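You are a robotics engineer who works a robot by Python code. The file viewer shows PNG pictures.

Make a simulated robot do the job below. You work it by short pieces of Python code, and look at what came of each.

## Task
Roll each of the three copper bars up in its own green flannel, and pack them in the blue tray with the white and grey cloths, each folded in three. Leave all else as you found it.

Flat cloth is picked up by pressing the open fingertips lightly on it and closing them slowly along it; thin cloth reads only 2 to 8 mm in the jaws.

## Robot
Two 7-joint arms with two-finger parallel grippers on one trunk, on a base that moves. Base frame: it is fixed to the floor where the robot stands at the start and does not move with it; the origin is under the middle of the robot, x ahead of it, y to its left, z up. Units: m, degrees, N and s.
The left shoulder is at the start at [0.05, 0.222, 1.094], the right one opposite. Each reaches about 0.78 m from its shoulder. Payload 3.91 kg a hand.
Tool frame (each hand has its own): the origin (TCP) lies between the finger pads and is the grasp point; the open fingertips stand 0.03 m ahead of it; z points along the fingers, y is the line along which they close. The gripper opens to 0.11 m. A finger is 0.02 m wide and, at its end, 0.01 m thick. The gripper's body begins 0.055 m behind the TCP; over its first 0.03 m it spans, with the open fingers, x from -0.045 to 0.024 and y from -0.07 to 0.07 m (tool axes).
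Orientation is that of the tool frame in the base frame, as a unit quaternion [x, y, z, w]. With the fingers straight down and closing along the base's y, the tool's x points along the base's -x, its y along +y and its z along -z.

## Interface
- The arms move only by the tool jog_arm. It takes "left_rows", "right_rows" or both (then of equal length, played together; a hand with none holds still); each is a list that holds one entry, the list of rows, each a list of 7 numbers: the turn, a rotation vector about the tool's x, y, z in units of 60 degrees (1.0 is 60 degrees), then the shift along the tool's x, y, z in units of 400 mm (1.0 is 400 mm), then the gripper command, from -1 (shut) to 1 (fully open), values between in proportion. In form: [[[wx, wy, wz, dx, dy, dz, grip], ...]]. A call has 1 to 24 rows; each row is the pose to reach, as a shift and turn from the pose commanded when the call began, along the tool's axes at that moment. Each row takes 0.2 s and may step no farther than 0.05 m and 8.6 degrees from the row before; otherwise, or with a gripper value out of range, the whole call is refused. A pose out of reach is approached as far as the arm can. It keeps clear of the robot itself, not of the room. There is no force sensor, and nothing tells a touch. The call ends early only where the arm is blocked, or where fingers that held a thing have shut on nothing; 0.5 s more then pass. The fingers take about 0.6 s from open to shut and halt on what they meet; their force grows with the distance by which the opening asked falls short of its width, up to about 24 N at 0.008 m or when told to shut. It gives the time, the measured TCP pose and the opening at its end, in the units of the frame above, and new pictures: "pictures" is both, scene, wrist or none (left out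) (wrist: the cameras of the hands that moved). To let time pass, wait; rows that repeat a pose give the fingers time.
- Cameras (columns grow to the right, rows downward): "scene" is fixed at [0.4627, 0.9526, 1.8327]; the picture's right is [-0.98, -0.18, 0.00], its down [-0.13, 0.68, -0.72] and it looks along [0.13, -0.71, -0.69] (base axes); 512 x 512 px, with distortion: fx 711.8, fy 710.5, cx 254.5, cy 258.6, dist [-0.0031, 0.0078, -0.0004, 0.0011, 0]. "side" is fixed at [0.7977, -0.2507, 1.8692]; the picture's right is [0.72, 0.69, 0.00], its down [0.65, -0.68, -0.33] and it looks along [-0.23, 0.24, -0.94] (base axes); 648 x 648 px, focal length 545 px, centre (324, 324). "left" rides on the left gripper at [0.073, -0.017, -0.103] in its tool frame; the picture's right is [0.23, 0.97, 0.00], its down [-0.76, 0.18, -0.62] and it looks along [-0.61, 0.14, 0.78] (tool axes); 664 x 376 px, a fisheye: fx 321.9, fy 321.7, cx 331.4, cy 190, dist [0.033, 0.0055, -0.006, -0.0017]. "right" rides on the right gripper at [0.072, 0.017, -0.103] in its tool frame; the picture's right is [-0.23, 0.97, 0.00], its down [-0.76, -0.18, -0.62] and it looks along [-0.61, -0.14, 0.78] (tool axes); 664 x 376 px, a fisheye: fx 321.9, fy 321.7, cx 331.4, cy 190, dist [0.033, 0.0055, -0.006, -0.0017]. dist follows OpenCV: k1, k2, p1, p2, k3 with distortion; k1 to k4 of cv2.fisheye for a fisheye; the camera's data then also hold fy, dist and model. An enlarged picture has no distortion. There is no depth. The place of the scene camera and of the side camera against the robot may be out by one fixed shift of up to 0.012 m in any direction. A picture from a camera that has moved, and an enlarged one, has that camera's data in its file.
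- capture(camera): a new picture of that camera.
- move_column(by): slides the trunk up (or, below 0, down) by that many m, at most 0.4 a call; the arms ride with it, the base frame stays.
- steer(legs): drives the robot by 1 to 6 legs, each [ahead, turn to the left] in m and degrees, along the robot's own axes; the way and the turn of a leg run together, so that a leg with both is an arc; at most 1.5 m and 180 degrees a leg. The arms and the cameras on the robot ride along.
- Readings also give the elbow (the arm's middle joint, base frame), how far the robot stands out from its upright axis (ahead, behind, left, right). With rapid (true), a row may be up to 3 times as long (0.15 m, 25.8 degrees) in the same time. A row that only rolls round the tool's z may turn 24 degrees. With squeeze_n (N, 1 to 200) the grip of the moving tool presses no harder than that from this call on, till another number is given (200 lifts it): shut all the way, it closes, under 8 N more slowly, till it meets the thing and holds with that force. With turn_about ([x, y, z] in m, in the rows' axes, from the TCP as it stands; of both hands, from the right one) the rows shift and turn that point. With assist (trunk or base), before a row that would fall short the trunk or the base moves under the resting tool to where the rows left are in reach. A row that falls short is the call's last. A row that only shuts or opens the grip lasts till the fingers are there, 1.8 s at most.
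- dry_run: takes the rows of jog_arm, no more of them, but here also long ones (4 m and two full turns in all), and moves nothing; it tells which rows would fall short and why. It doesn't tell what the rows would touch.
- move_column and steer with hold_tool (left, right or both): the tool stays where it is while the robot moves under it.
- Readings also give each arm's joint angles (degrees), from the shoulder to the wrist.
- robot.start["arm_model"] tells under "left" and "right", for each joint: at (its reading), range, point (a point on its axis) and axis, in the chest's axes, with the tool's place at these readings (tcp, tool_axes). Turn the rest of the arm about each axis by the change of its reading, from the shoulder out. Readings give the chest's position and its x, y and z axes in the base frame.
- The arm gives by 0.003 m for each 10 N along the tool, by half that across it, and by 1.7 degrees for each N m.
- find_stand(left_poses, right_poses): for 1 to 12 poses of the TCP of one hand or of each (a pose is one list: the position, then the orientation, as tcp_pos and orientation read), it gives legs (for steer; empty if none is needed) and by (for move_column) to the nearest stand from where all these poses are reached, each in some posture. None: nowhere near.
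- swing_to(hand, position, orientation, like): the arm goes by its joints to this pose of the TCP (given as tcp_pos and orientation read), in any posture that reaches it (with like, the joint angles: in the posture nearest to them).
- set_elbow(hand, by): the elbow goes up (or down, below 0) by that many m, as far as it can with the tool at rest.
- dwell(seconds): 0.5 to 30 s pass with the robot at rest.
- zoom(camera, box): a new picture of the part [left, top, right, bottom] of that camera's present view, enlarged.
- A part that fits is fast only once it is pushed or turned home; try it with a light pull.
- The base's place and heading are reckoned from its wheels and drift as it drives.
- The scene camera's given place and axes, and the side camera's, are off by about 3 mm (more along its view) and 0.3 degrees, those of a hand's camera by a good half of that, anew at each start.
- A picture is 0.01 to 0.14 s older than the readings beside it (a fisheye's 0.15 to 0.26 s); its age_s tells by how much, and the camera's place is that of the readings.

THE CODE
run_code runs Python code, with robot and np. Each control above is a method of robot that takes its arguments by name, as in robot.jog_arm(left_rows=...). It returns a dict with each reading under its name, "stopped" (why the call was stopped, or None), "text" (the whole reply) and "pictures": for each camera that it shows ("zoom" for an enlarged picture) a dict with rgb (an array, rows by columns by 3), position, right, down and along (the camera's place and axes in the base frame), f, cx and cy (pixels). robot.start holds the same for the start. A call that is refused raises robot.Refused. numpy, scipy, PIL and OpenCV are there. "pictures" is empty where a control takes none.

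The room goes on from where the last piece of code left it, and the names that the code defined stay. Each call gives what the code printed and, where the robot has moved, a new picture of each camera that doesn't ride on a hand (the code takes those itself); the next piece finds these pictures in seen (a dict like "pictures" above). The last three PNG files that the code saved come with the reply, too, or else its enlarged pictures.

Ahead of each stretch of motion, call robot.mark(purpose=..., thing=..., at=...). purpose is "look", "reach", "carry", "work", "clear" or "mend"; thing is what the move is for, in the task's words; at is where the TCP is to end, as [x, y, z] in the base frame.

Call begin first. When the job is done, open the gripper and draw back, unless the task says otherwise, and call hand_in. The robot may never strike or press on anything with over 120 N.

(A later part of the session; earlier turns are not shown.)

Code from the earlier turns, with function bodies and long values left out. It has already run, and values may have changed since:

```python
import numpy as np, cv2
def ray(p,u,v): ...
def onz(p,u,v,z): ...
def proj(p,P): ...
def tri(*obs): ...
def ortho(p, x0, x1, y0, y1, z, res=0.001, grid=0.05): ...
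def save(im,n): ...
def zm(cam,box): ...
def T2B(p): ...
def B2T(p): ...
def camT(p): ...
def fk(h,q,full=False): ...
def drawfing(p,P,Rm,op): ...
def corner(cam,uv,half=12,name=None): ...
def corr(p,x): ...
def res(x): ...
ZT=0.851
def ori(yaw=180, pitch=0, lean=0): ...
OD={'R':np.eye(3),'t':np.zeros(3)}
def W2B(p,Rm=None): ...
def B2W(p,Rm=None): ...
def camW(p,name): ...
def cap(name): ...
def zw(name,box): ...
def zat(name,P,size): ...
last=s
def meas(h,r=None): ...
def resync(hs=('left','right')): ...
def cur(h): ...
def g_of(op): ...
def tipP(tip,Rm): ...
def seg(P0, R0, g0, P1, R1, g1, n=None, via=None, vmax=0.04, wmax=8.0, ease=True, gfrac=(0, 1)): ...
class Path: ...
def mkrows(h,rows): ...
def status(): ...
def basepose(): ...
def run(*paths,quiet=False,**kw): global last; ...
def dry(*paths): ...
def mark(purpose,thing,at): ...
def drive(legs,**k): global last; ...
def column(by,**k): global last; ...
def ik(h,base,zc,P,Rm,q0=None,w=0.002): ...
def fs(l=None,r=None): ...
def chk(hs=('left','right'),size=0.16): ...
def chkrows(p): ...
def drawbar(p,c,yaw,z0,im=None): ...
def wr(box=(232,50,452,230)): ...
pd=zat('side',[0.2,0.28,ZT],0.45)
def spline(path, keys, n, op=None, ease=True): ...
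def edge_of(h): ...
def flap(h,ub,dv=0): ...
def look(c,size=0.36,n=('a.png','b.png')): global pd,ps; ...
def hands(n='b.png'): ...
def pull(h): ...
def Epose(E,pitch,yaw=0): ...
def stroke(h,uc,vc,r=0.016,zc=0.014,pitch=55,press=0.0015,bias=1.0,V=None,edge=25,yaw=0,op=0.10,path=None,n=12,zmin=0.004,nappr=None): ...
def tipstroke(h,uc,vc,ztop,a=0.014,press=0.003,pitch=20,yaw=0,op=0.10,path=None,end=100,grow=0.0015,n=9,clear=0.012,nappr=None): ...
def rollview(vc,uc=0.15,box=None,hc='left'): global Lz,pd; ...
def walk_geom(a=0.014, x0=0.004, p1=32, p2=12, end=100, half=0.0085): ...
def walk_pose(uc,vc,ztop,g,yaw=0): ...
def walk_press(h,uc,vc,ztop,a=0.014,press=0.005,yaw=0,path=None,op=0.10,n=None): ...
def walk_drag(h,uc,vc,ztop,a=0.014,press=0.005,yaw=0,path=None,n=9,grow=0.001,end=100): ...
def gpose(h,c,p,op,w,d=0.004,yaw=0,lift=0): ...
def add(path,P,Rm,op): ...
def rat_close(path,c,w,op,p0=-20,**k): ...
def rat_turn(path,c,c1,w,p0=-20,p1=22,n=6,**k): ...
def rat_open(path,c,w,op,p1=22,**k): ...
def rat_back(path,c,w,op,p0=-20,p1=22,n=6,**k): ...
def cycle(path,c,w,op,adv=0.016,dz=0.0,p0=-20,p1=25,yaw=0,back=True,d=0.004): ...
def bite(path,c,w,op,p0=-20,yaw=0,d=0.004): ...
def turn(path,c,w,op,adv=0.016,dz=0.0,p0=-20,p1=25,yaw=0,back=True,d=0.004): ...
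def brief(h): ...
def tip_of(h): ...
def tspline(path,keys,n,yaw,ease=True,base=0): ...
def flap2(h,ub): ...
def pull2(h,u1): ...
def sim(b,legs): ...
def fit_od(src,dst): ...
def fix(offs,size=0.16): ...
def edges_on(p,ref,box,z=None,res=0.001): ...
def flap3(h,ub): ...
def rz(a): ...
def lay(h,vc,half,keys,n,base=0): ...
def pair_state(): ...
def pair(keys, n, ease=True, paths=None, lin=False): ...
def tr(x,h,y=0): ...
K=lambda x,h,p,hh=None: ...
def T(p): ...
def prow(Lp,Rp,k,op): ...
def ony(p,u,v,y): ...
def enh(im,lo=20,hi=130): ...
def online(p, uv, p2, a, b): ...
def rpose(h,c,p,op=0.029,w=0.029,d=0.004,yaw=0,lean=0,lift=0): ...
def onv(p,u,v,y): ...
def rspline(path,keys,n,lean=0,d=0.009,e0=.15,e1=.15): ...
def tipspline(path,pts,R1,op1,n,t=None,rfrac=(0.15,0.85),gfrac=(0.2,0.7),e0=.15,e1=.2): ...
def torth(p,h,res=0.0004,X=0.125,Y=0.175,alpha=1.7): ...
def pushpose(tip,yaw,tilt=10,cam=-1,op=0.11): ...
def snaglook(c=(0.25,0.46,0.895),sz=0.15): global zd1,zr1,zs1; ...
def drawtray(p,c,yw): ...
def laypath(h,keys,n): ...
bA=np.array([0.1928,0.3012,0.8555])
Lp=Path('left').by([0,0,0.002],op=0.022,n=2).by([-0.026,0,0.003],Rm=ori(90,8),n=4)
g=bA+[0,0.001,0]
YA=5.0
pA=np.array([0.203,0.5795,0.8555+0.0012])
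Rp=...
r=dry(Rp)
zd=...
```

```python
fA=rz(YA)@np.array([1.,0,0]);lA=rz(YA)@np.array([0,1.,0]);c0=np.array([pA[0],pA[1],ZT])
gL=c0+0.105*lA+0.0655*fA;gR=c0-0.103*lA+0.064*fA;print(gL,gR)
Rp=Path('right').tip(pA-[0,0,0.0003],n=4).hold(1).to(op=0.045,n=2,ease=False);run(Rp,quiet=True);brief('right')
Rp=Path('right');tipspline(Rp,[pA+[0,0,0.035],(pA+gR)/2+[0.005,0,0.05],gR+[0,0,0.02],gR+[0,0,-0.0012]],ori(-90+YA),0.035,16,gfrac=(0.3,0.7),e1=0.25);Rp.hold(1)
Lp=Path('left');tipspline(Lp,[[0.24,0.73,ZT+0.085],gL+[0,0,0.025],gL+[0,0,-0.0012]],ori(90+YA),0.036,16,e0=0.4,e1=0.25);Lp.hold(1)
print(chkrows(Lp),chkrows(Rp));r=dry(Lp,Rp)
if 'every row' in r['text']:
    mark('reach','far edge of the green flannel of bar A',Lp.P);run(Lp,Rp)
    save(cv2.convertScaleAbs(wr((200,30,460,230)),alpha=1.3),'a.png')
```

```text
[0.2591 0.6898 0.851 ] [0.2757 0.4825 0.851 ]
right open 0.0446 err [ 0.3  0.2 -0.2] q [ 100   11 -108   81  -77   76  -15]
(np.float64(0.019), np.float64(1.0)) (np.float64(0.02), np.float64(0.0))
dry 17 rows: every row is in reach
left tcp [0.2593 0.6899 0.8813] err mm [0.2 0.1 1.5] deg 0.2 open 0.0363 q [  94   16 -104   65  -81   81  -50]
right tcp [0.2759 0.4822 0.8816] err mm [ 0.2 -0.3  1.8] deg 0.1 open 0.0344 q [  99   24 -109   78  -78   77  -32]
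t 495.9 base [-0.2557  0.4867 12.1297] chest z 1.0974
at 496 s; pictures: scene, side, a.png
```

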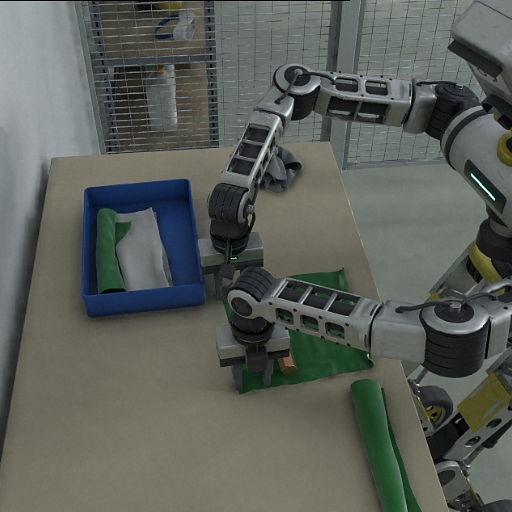

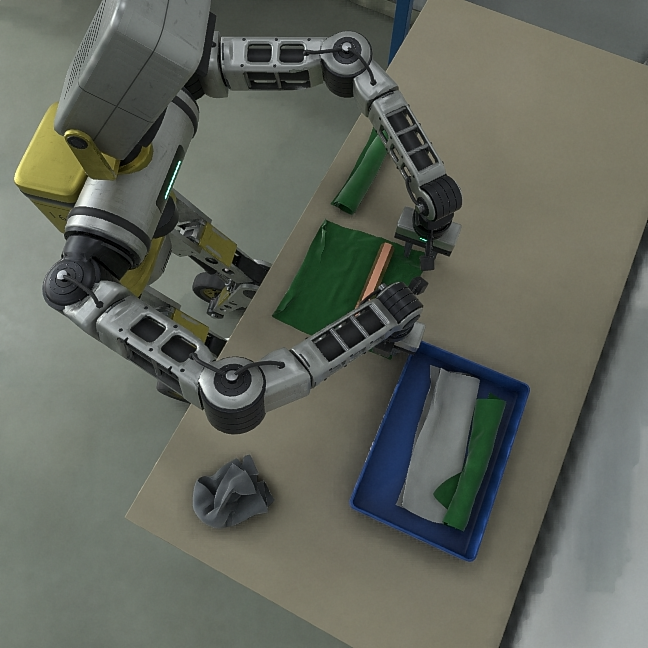

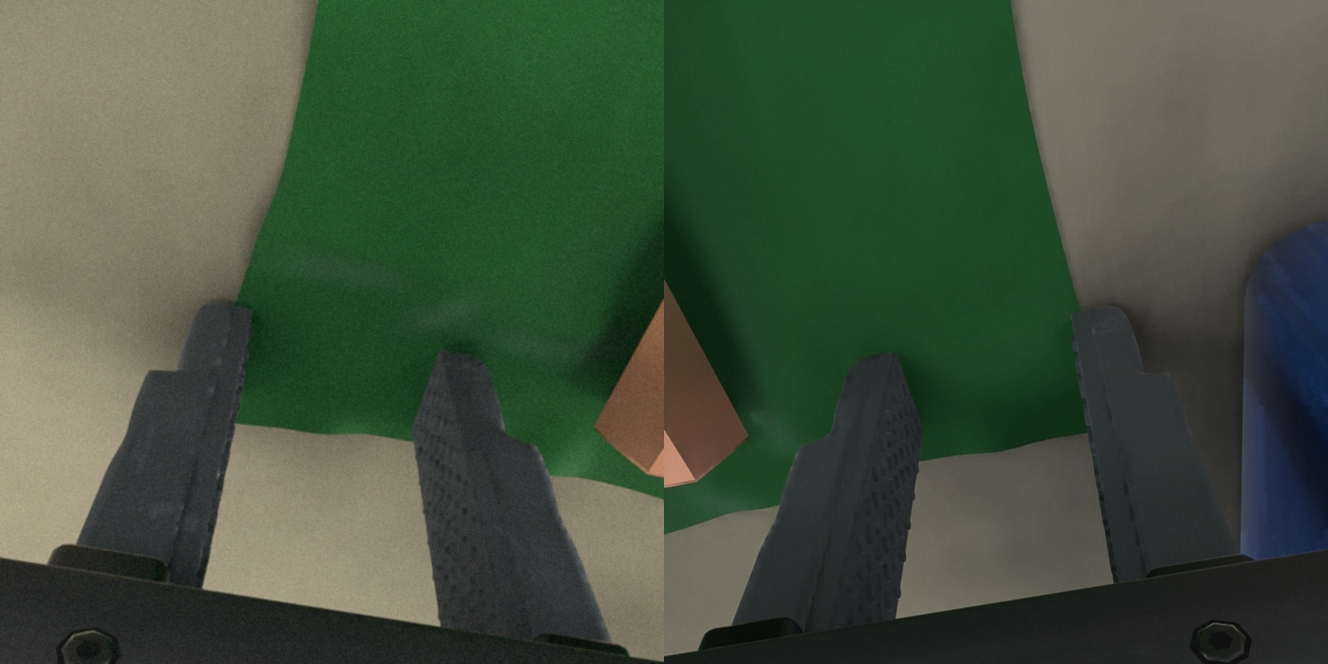

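```python
mark('work','lay the flannel edge over bar A',c0+0.105*lA-0.07*fA+[0,0,0.045])
Lp=Path('left').by(-0.017*fA,op=0.004,n=7,ease=False).to(op=0,n=1).hold(1)
Rp=Path('right').by(-0.016*fA,op=0.004,n=7,ease=False).to(op=0,n=1).hold(1)
run(Lp,Rp)
save(cv2.convertScaleAbs(wr((200,30,460,230)),alpha=1.3),'c.png')
def flap4(h,c0,yaw):
    T0=tip_of(h);f=rz(yaw)@np.array([1.,0,0]);l=rz(yaw)@np.array([0,1.,0]);o=c0+l*((T0-c0)@l)
    kk=[(0,T0,0)]+[(t,o+x*f+[0,0,z],p) for t,x,z,p in[(0.15,0.039,0.017,3),(0.3,0.026,0.034,9),(0.46,0.004,0.040,17),(0.64,-0.018,0.038,25),(0.82,-0.040,0.031,32),(1,-0.058,0.020,37)]]
    return tspline(Path(h),kk,18,90 if h=='left' else -90,base=yaw)
Lp=flap4('left',c0,YA);Rp=flap4('right',c0,YA);print(chkrows(Lp),chkrows(Rp))
r=dry(Lp,Rp)
```

```text
left tcp [0.242  0.6884 0.8813] err mm [-0.2  0.1  1.5] deg 0.2 open 0.0019 q [  95   19 -104   72  -82   80  -46]
right tcp [0.26   0.4813 0.8817] err mm [0.2 0.2 1.9] deg 0.2 open 0.0022 q [ 100   26 -110   83  -79   76  -28]
t 498.3 base [-0.2557  0.4867 12.1297] chest z 1.0973
(np.float64(0.011), np.float64(3.4)) (np.float64(0.011), np.float64(3.4))
dry 18 rows: every row is in reach
at 498 s; pictures: scene, side, c.png
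```

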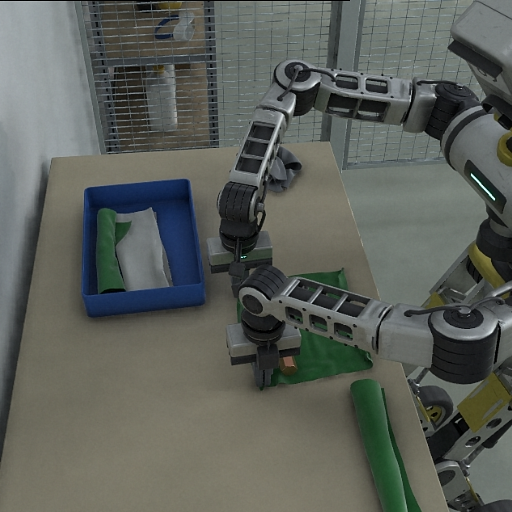

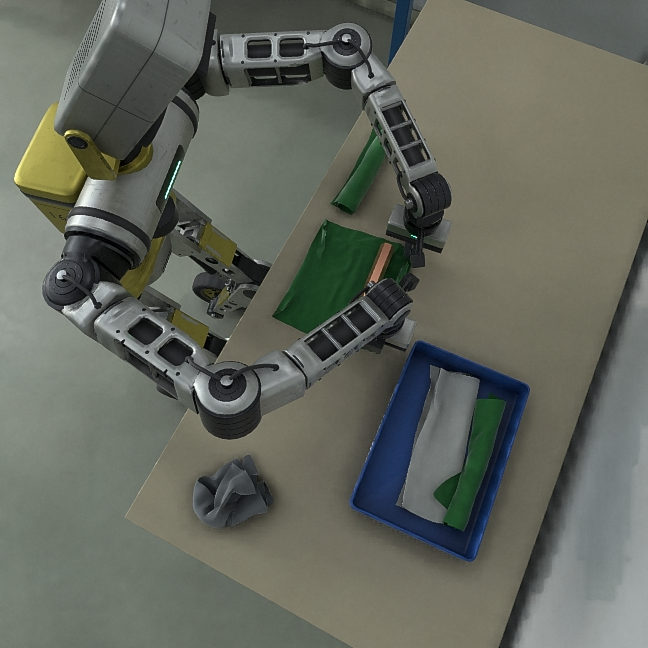

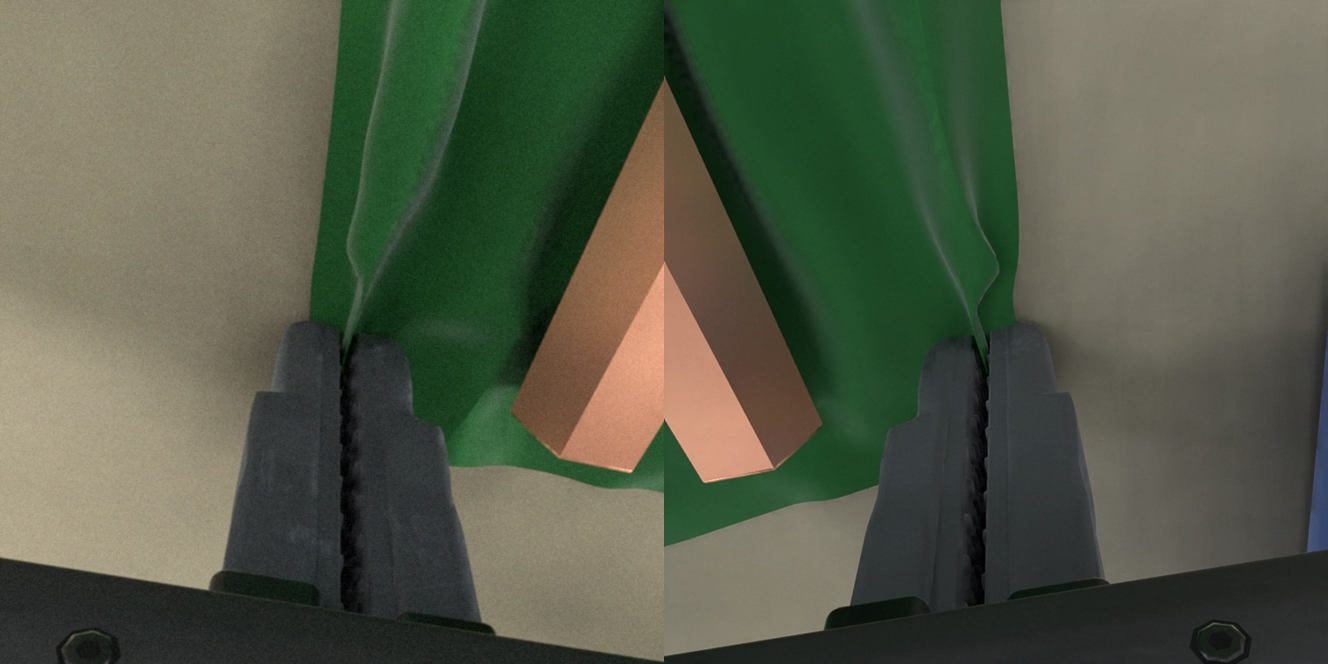

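```python
run(Lp,Rp)
look([0.16,0.58,ZT+.02],0.33);hands()
```

```text
left tcp [0.1181 0.6774 0.895 ] err mm [ 0.  -0.1  0. ] deg 0.2 open 0.0022 q [ 102   38 -114  133 -134   73    9]
right tcp [0.1363 0.4707 0.8946] err mm [ 0.1  0.4 -0.4] deg 0.1 open 0.0022 q [ 109   26 -120  135 -127   81   34]
t 502.3 base [-0.2557  0.4867 12.1297] chest z 1.0978
at 502 s; pictures: scene, side, a.png, b.png
```

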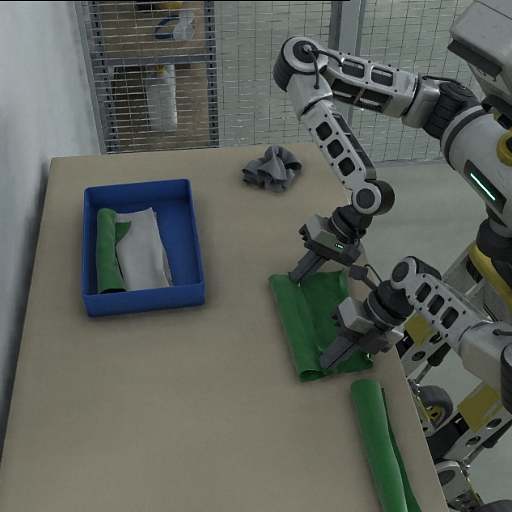

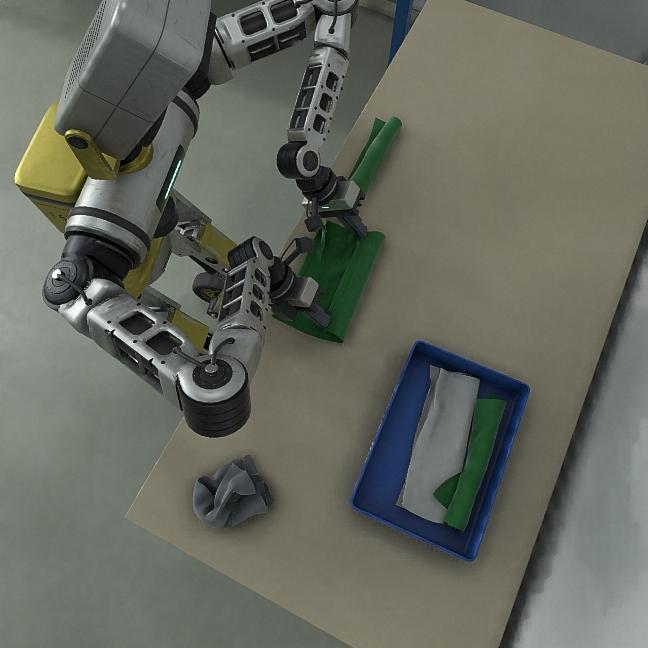

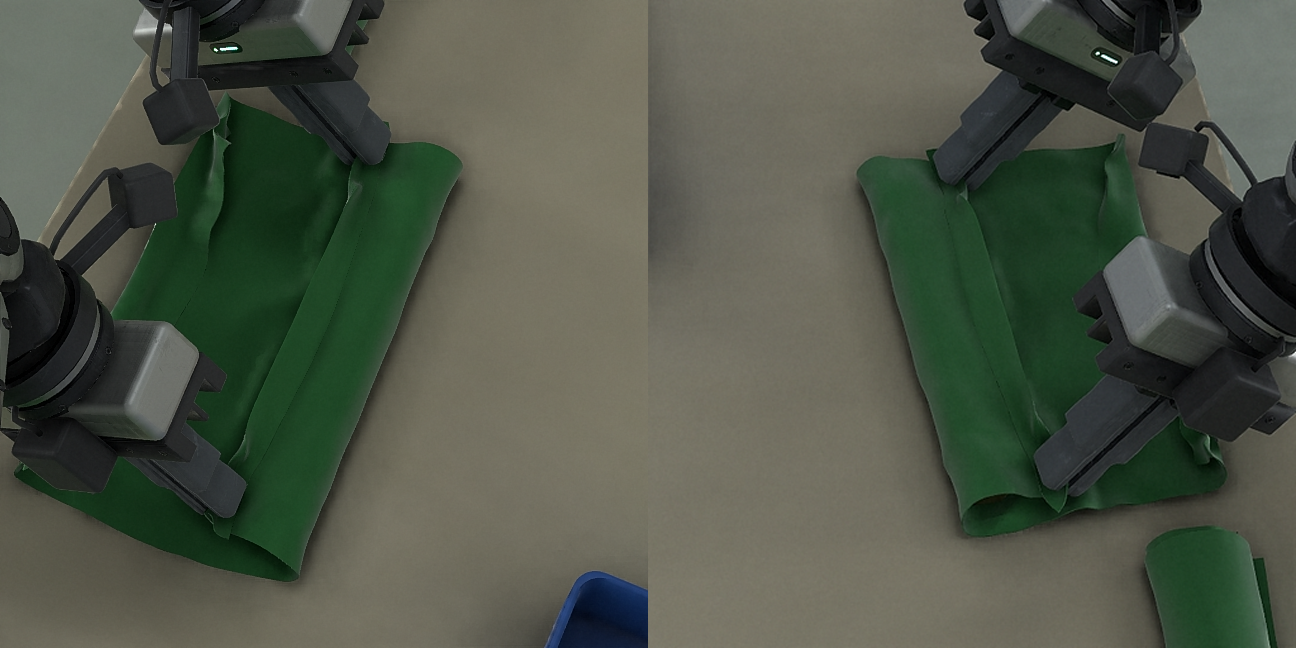

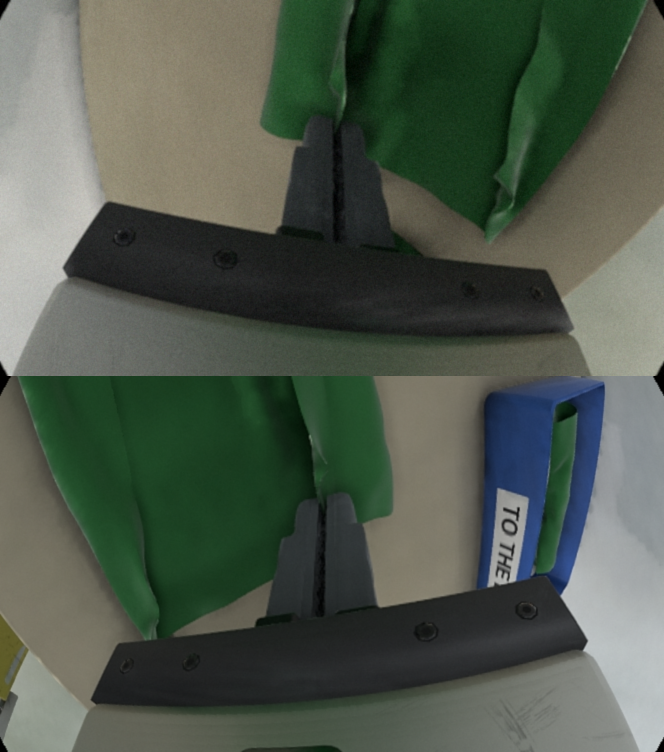

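```python
cA=c0-0.030*fA;cA[2]=0.8648
Lp=Path('left').by([0,0,0.002],op=0.022,n=2).by(-0.026*fA+[0,0,0.008],Rm=rz(YA)@ori(90,30),n=4).to([0.22,0.82,0.99],ori(95,5),op=0.035,via=[[0.09,0.68,0.98]],n=9)
Rp=Path('right').by([0,0,0.002],op=0.022,n=2).by(-0.026*fA+[0,0,0.008],Rm=rz(YA)@ori(-90,30),n=4).to(np.r_[cA[:2]-0.002*fA[:2],0.945],rz(YA)@ori(-90,-10),op=0.058,via=[[0.115,0.47,0.96],[0.155,0.55,0.96]],n=9)
print(chkrows(Lp),chkrows(Rp));r=dry(Lp,Rp)
if 'every row' in r['text']:
    mark('clear','green flannel of bar A',Lp.P);run(Lp,Rp)
    look([0.16,0.58,ZT+.02],0.33)
    save(cv2.convertScaleAbs(drawbar(cap('right'),cA,YA,ZT+.001),alpha=1.3),'b.png')
    zd=zat('side',[0.16,0.58,0.86],0.3);zs=zat('scene',[0.16,0.58,0.86],0.3)
    save(cv2.convertScaleAbs(np.hstack([drawbar(zd,cA,YA,ZT+0.001),cv2.resize(drawbar(zs,cA,YA,ZT+0.001),(648,648))]),alpha=1.4),'a.png')
```

```text
(np.float64(0.032), np.float64(3.5)) (np.float64(0.021), np.float64(5.6))
dry 15 rows: every row is in reach
left tcp [0.2194 0.82   0.9902] err mm [-0.6  0.   0.2] deg 0.2 open 0.035 q [ 109   39 -104   79  -78   86  -58]
right tcp [0.1709 0.5767 0.9453] err mm [-0.2  0.   0.3] deg 0.4 open 0.058 q [ 103   12 -101   81  -66   86  -17]
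t 505.8 base [-0.2557  0.4867 12.1297] chest z 1.0968
at 506 s; pictures: scene, side, b.png, a.png
```

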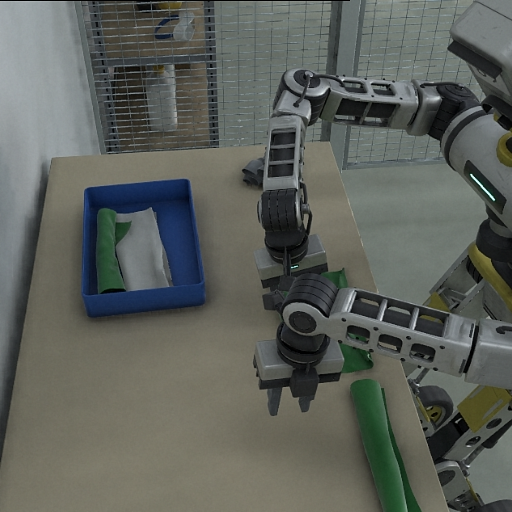

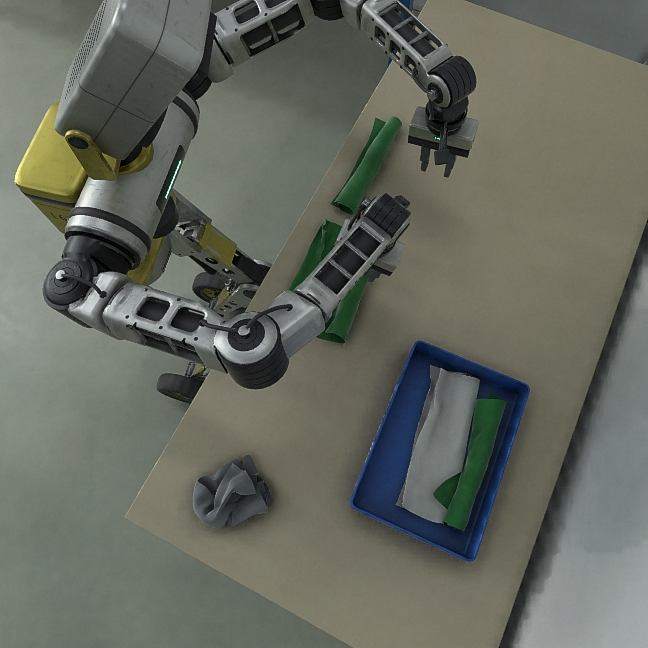

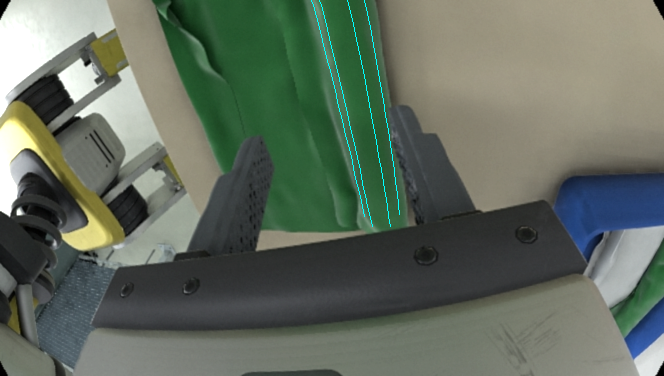

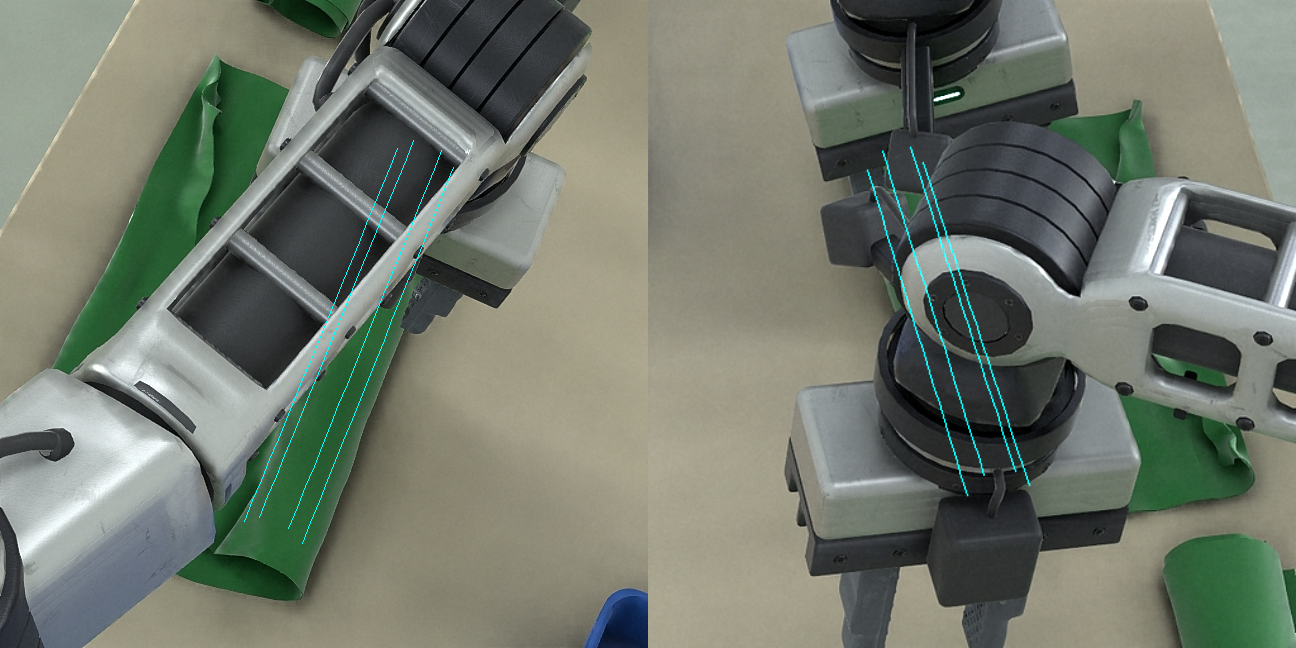

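```python
w=0.028;op=0.058
P0,R0=gpose('right',cA,-20,op,w,yaw=YA)
mark('work','roll bar A up in its flannel',P0)
Rp=Path('right').to(P0,R0,op=op,via=[P0+[0.008,0,0.025]],n=5);bite(Rp,cA,w,op,yaw=YA);print(chkrows(Rp));run(Rp,quiet=True);brief('right')
for dz,adv in((0.0005,0.016),(0.0007,0.016),(0.0005,0.015),(0.0003,0.014)):
    if not 0.022<last['right_opening']<0.036: print('odd opening');break
    Rp=Path('right');cA=turn(Rp,cA,w,op,adv=adv,dz=dz,yaw=YA);bite(Rp,cA,w,op,yaw=YA);run(Rp,quiet=True);brief('right')
look([0.11,0.575,ZT+.02],0.33);hands();print(cA)
```

```text
(np.float64(0.013), np.float64(2.5))
right open 0.0276 err [0.  0.2 1.4] q [  94    8 -102   68  -63   89  -26]
right open 0.0276 err [-0.5  0.5  1.2] q [  96   10 -104   73  -62   87  -23]
right open 0.0279 err [-0.3  0.4  1.7] q [  96   11 -105   78  -61   85  -20]
right open 0.0273 err [-0.6  0.   1.3] q [  98   12 -106   82  -60   83  -18]
right open 0.0273 err [-0.1  0.2  2.3] q [ 100   12 -108   86  -59   80  -16]
[0.1123 0.5716 0.8668]
at 523 s; pictures: scene, side, a.png, b.png
```

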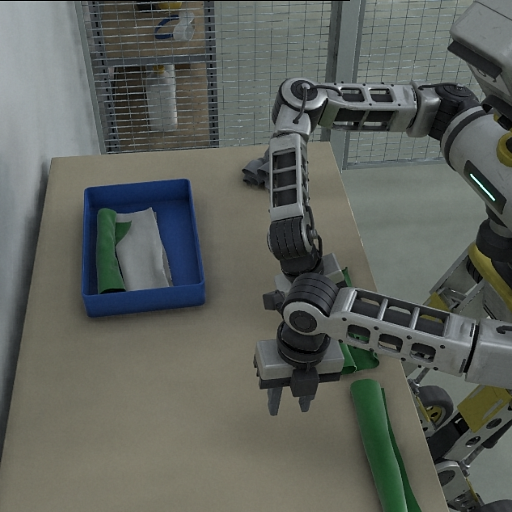

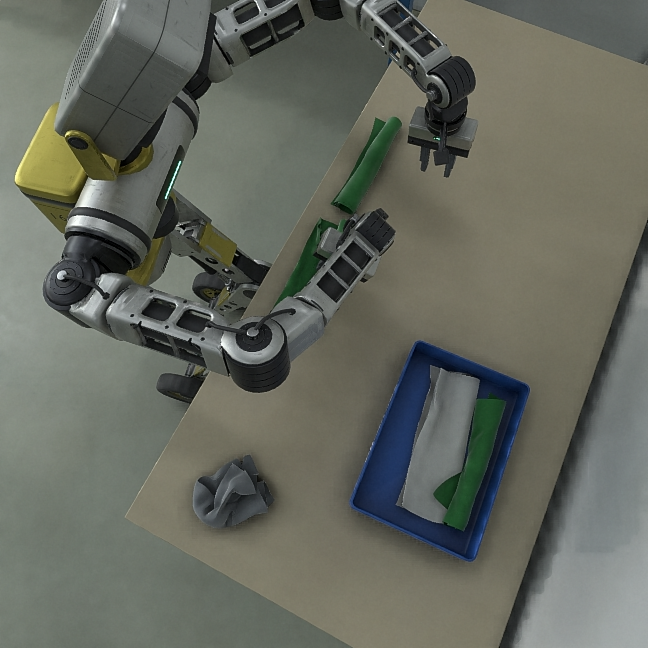

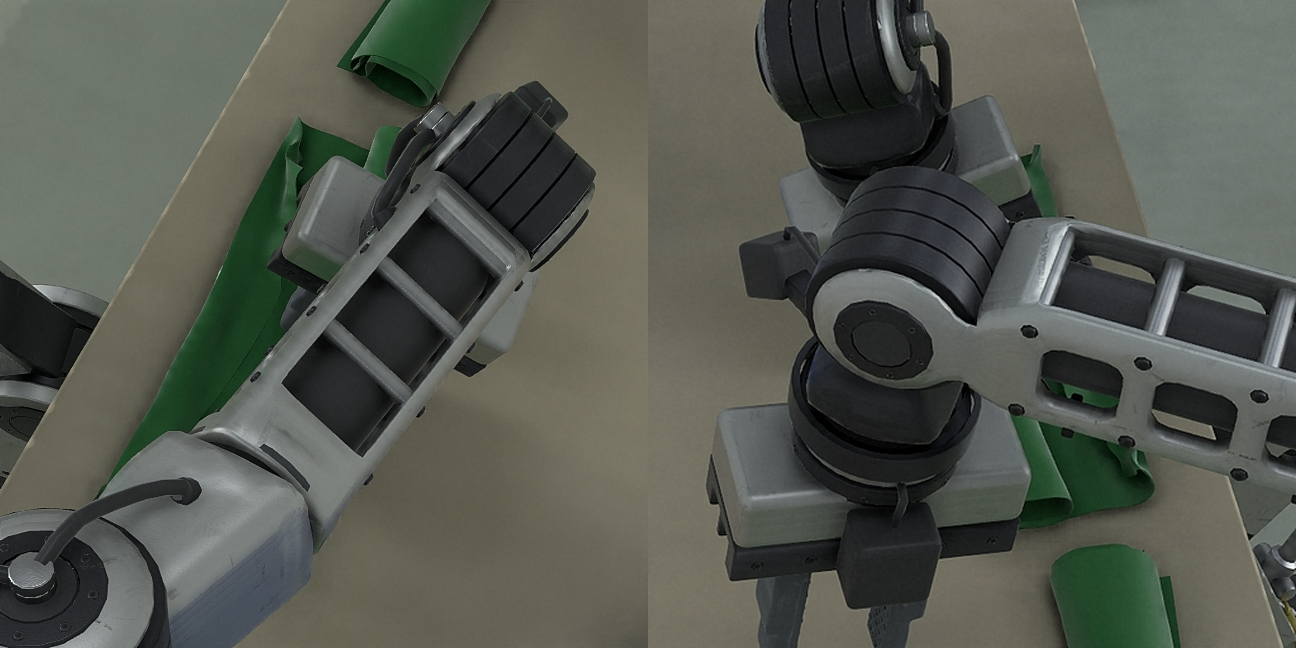

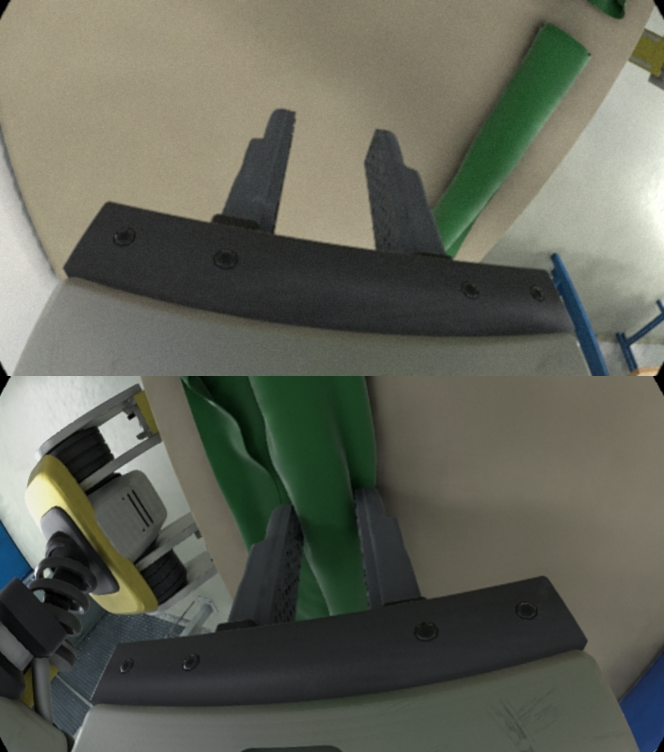

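```python
w=0.029;op=0.06
for i in range(4):
    if not 0.022<last['right_opening']<0.038: print('odd opening');break
    Rp=Path('right');cA=turn(Rp,cA,w,op,adv=0.009,dz=0.0001,yaw=YA);bite(Rp,cA,w,op,yaw=YA);run(Rp,quiet=True);brief('right')
look([0.08,0.57,ZT+.02],0.33);print(cA)
pr=cap('right');save(cv2.convertScaleAbs(np.hstack([ortho(p,-0.02,0.16,0.42,0.74,ZT+.001,res=0.0005,grid=0.02) for p in(pr,pd)]),alpha=1.4),'b.png');save(pr['rgb'],'c.png')
```

```text
right open 0.0282 err [-0.8 -0.3  0.9] q [ 100   12 -108   88  -59   79  -14]
right open 0.0279 err [-0.2  0.4  1.5] q [ 102   12 -110   90  -57   77  -14]
right open 0.0279 err [-0.8  0.1  1.1] q [ 103   12 -110   92  -57   75  -12]
right open 0.0282 err [-0.6  0.3  3. ] q [ 104   12 -111   94  -56   74  -11]
[0.0765 0.5684 0.8672]
at 539 s; pictures: scene, side, a.png, b.png, c.png
```

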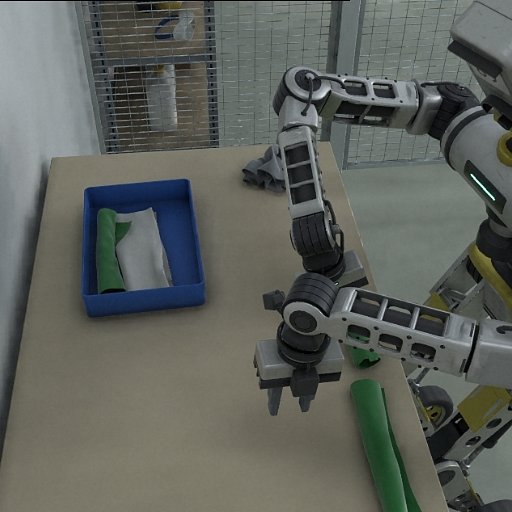

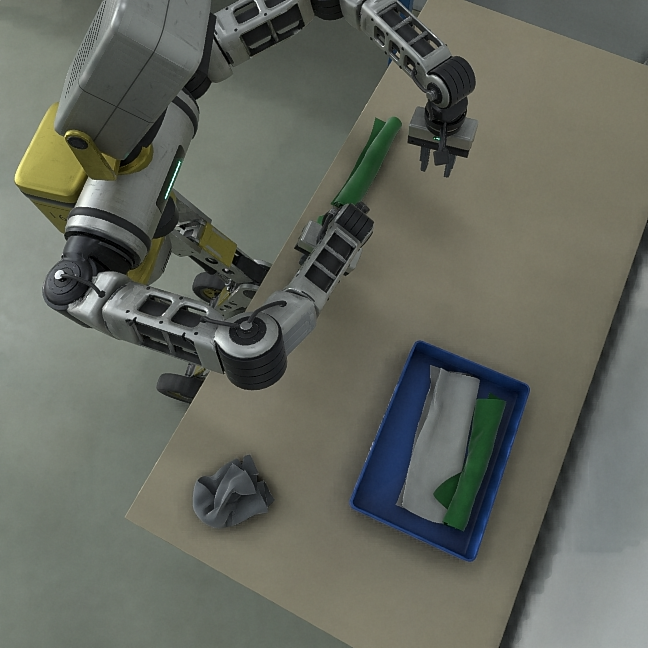

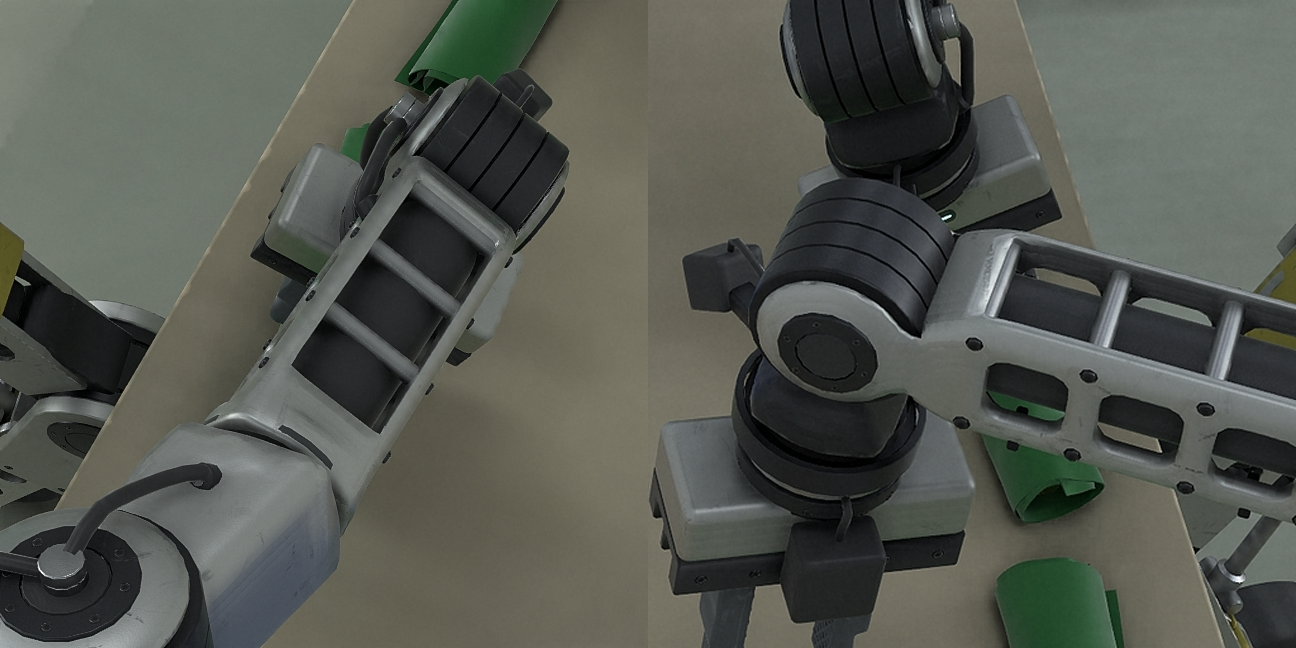

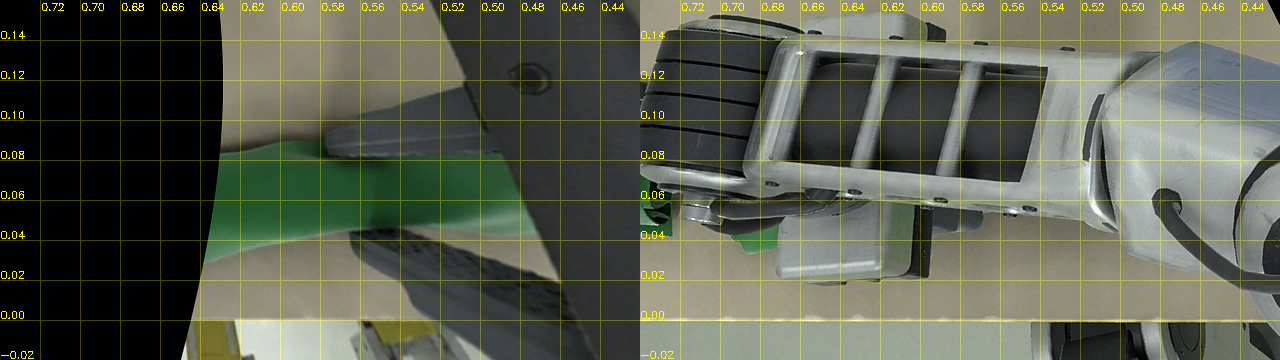

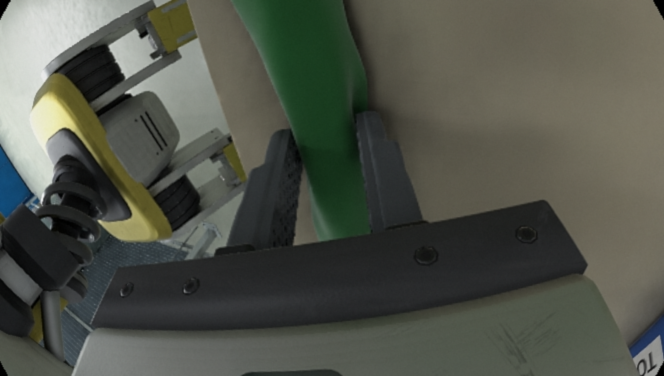

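```python
z=zat('scene',[0.065,0.67,0.865],0.10);z2=zat('side',[0.06,0.68,0.865],0.10)
save(cv2.convertScaleAbs(np.hstack([cv2.resize(z['rgb'],(660,660),interpolation=cv2.INTER_CUBIC),cv2.resize(z2['rgb'],(660,660))]),alpha=2.0),'a.png')
save(cv2.convertScaleAbs(np.hstack([zm('right',[190,0,430,250])['rgb'],zm('left',[560,0,664,60])['rgb']]),alpha=1.7),'b.png')
```

```text
at 539 s; pictures: a.png, b.png
```

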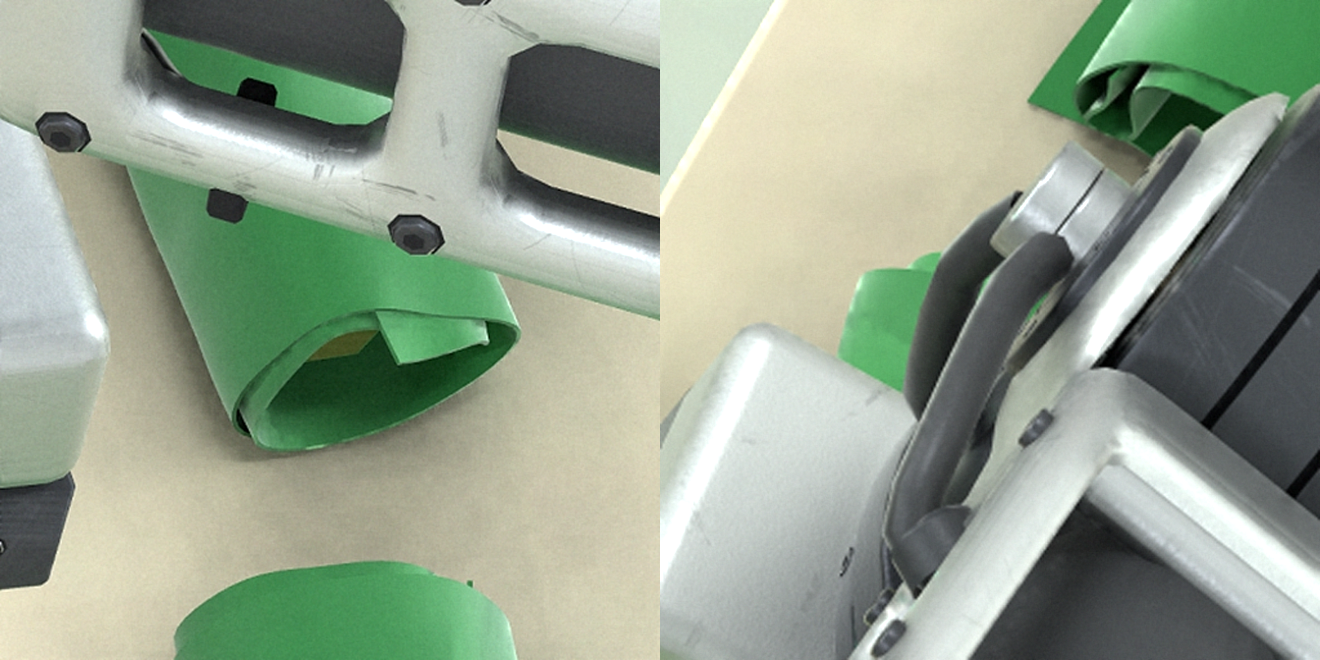

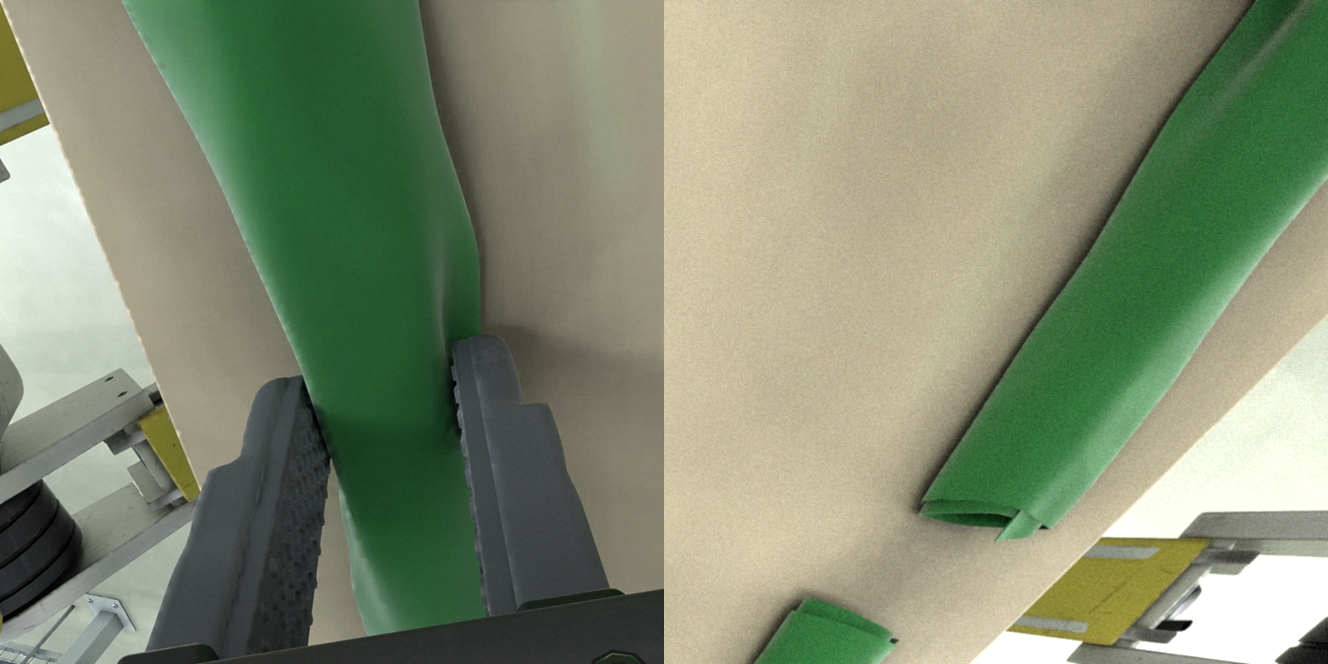

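```python
gd=zat('side',[0.16,0.125,0.86],0.2);gs=zat('scene',[0.16,0.125,0.86],0.2)
save(cv2.convertScaleAbs(np.hstack([cv2.resize(gd['rgb'],(800,800),interpolation=cv2.INTER_CUBIC),cv2.resize(gs['rgb'],(800,800),interpolation=cv2.INTER_CUBIC)]),alpha=2.0),'a.png')
save(cv2.convertScaleAbs(ortho(gd,0.06,0.26,0.02,0.22,ZT+0.01,res=0.00025,grid=0.02),alpha=2.0),'b.png')
```

```text
at 539 s; pictures: a.png, b.png
```

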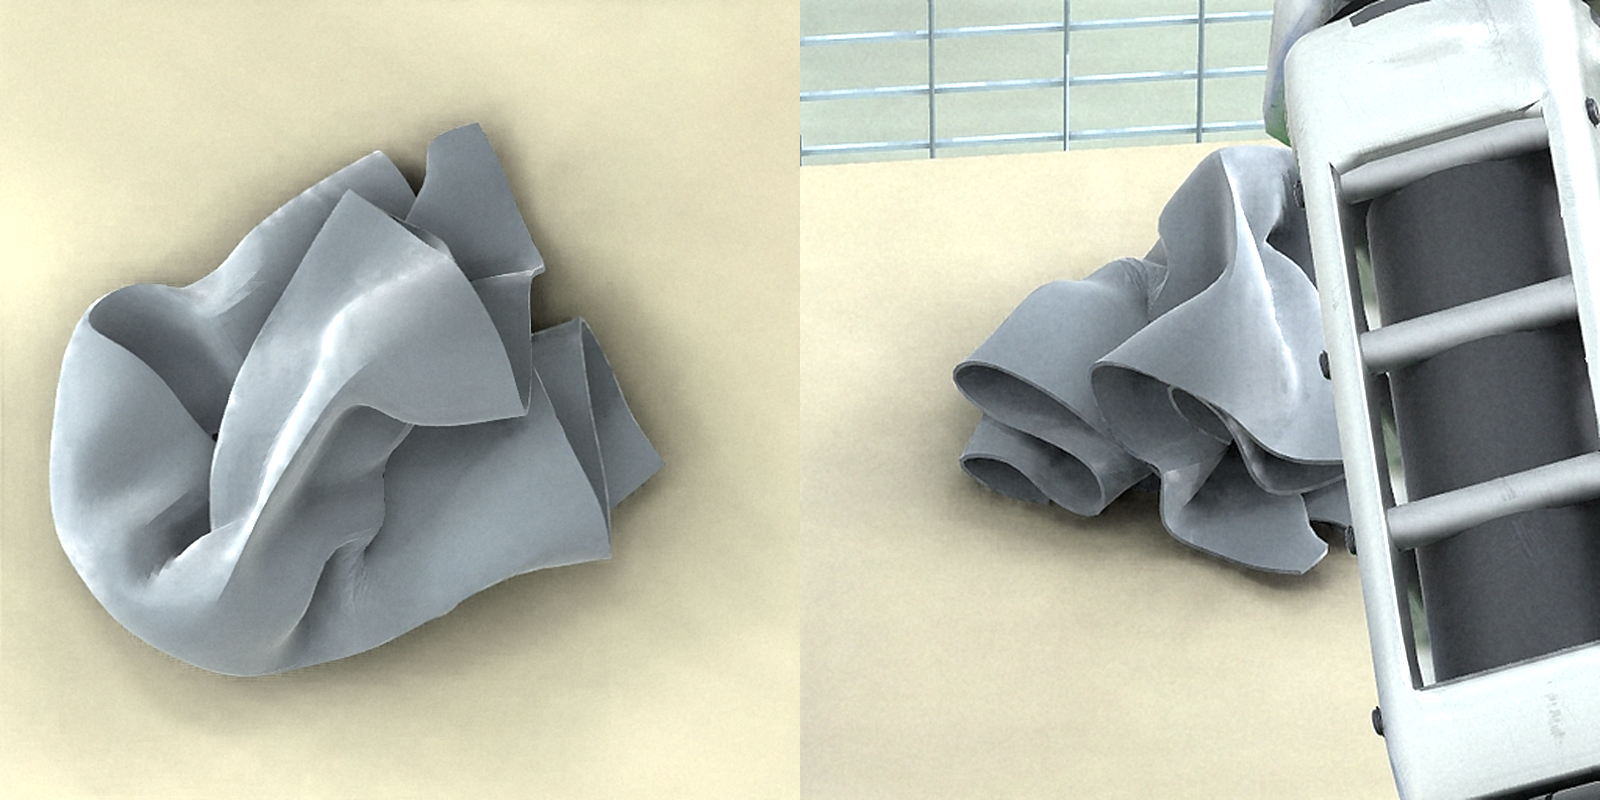

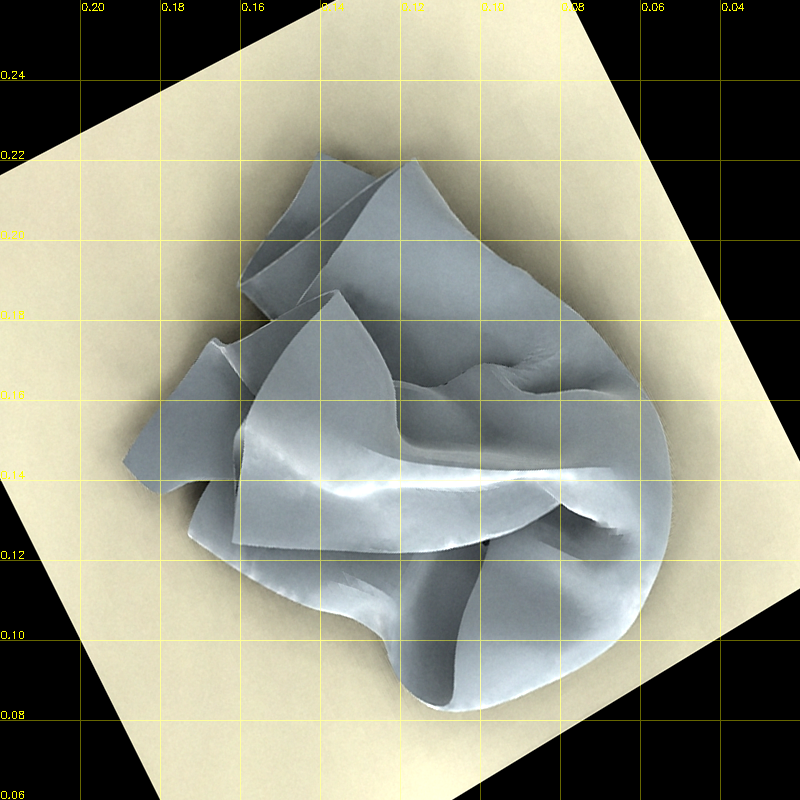

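```python
Rp=Path('right');add(Rp,*gpose('right',cA,-20,0.038,w,yaw=YA),0.038);add(Rp,*gpose('right',cA,-19,0.05,w,yaw=YA,lift=0.002),0.05)
P1=Rp.P-0.05*Rp.R[:,2]
Rp.to(tipP([0.14,0.20,ZT+0.07],ori(-157)),ori(-157),op=0.03,via=[P1+[0.02,0,0.06],[0.15,0.40,1.0]],n=17,gfrac=(0.3,0.9))
Lp=Path('left').hold(2).to([0.25,0.80,1.0],ori(100,5),n=12)
print(chkrows(Rp));r=dry(Rp)
if 'every row' in r['text']:
    mark('mend','corner of the grey cloth',Rp.P);run(Rp)
    pr=zw('right',[200,0,480,220]);gs=zat('scene',[0.15,0.16,0.86],0.14)
    save(cv2.convertScaleAbs(np.hstack([pr['rgb'],cv2.resize(gs['rgb'],(664,664),interpolation=cv2.INTER_CUBIC)]),alpha=1.7),'b.png')
    look([0.08,0.57,ZT+.02],0.33)
```

```text
(np.float64(0.031), np.float64(5.5))
dry 19 rows: every row is in reach
left tcp [0.2192 0.8202 0.9901] err mm [-0.8  0.2  0.1] deg 0.3 open 0.035 q [ 109   39 -104   80  -78   86  -58]
right tcp [0.1395 0.2    0.9511] err mm [-0.5 -0.   0.1] deg 0.2 open 0.0295 q [ 132   87 -124  124  -84   96   25]
t 543.6 base [-0.2557  0.4867 12.1297] chest z 1.0965
at 544 s; pictures: scene, side, b.png, a.png
```

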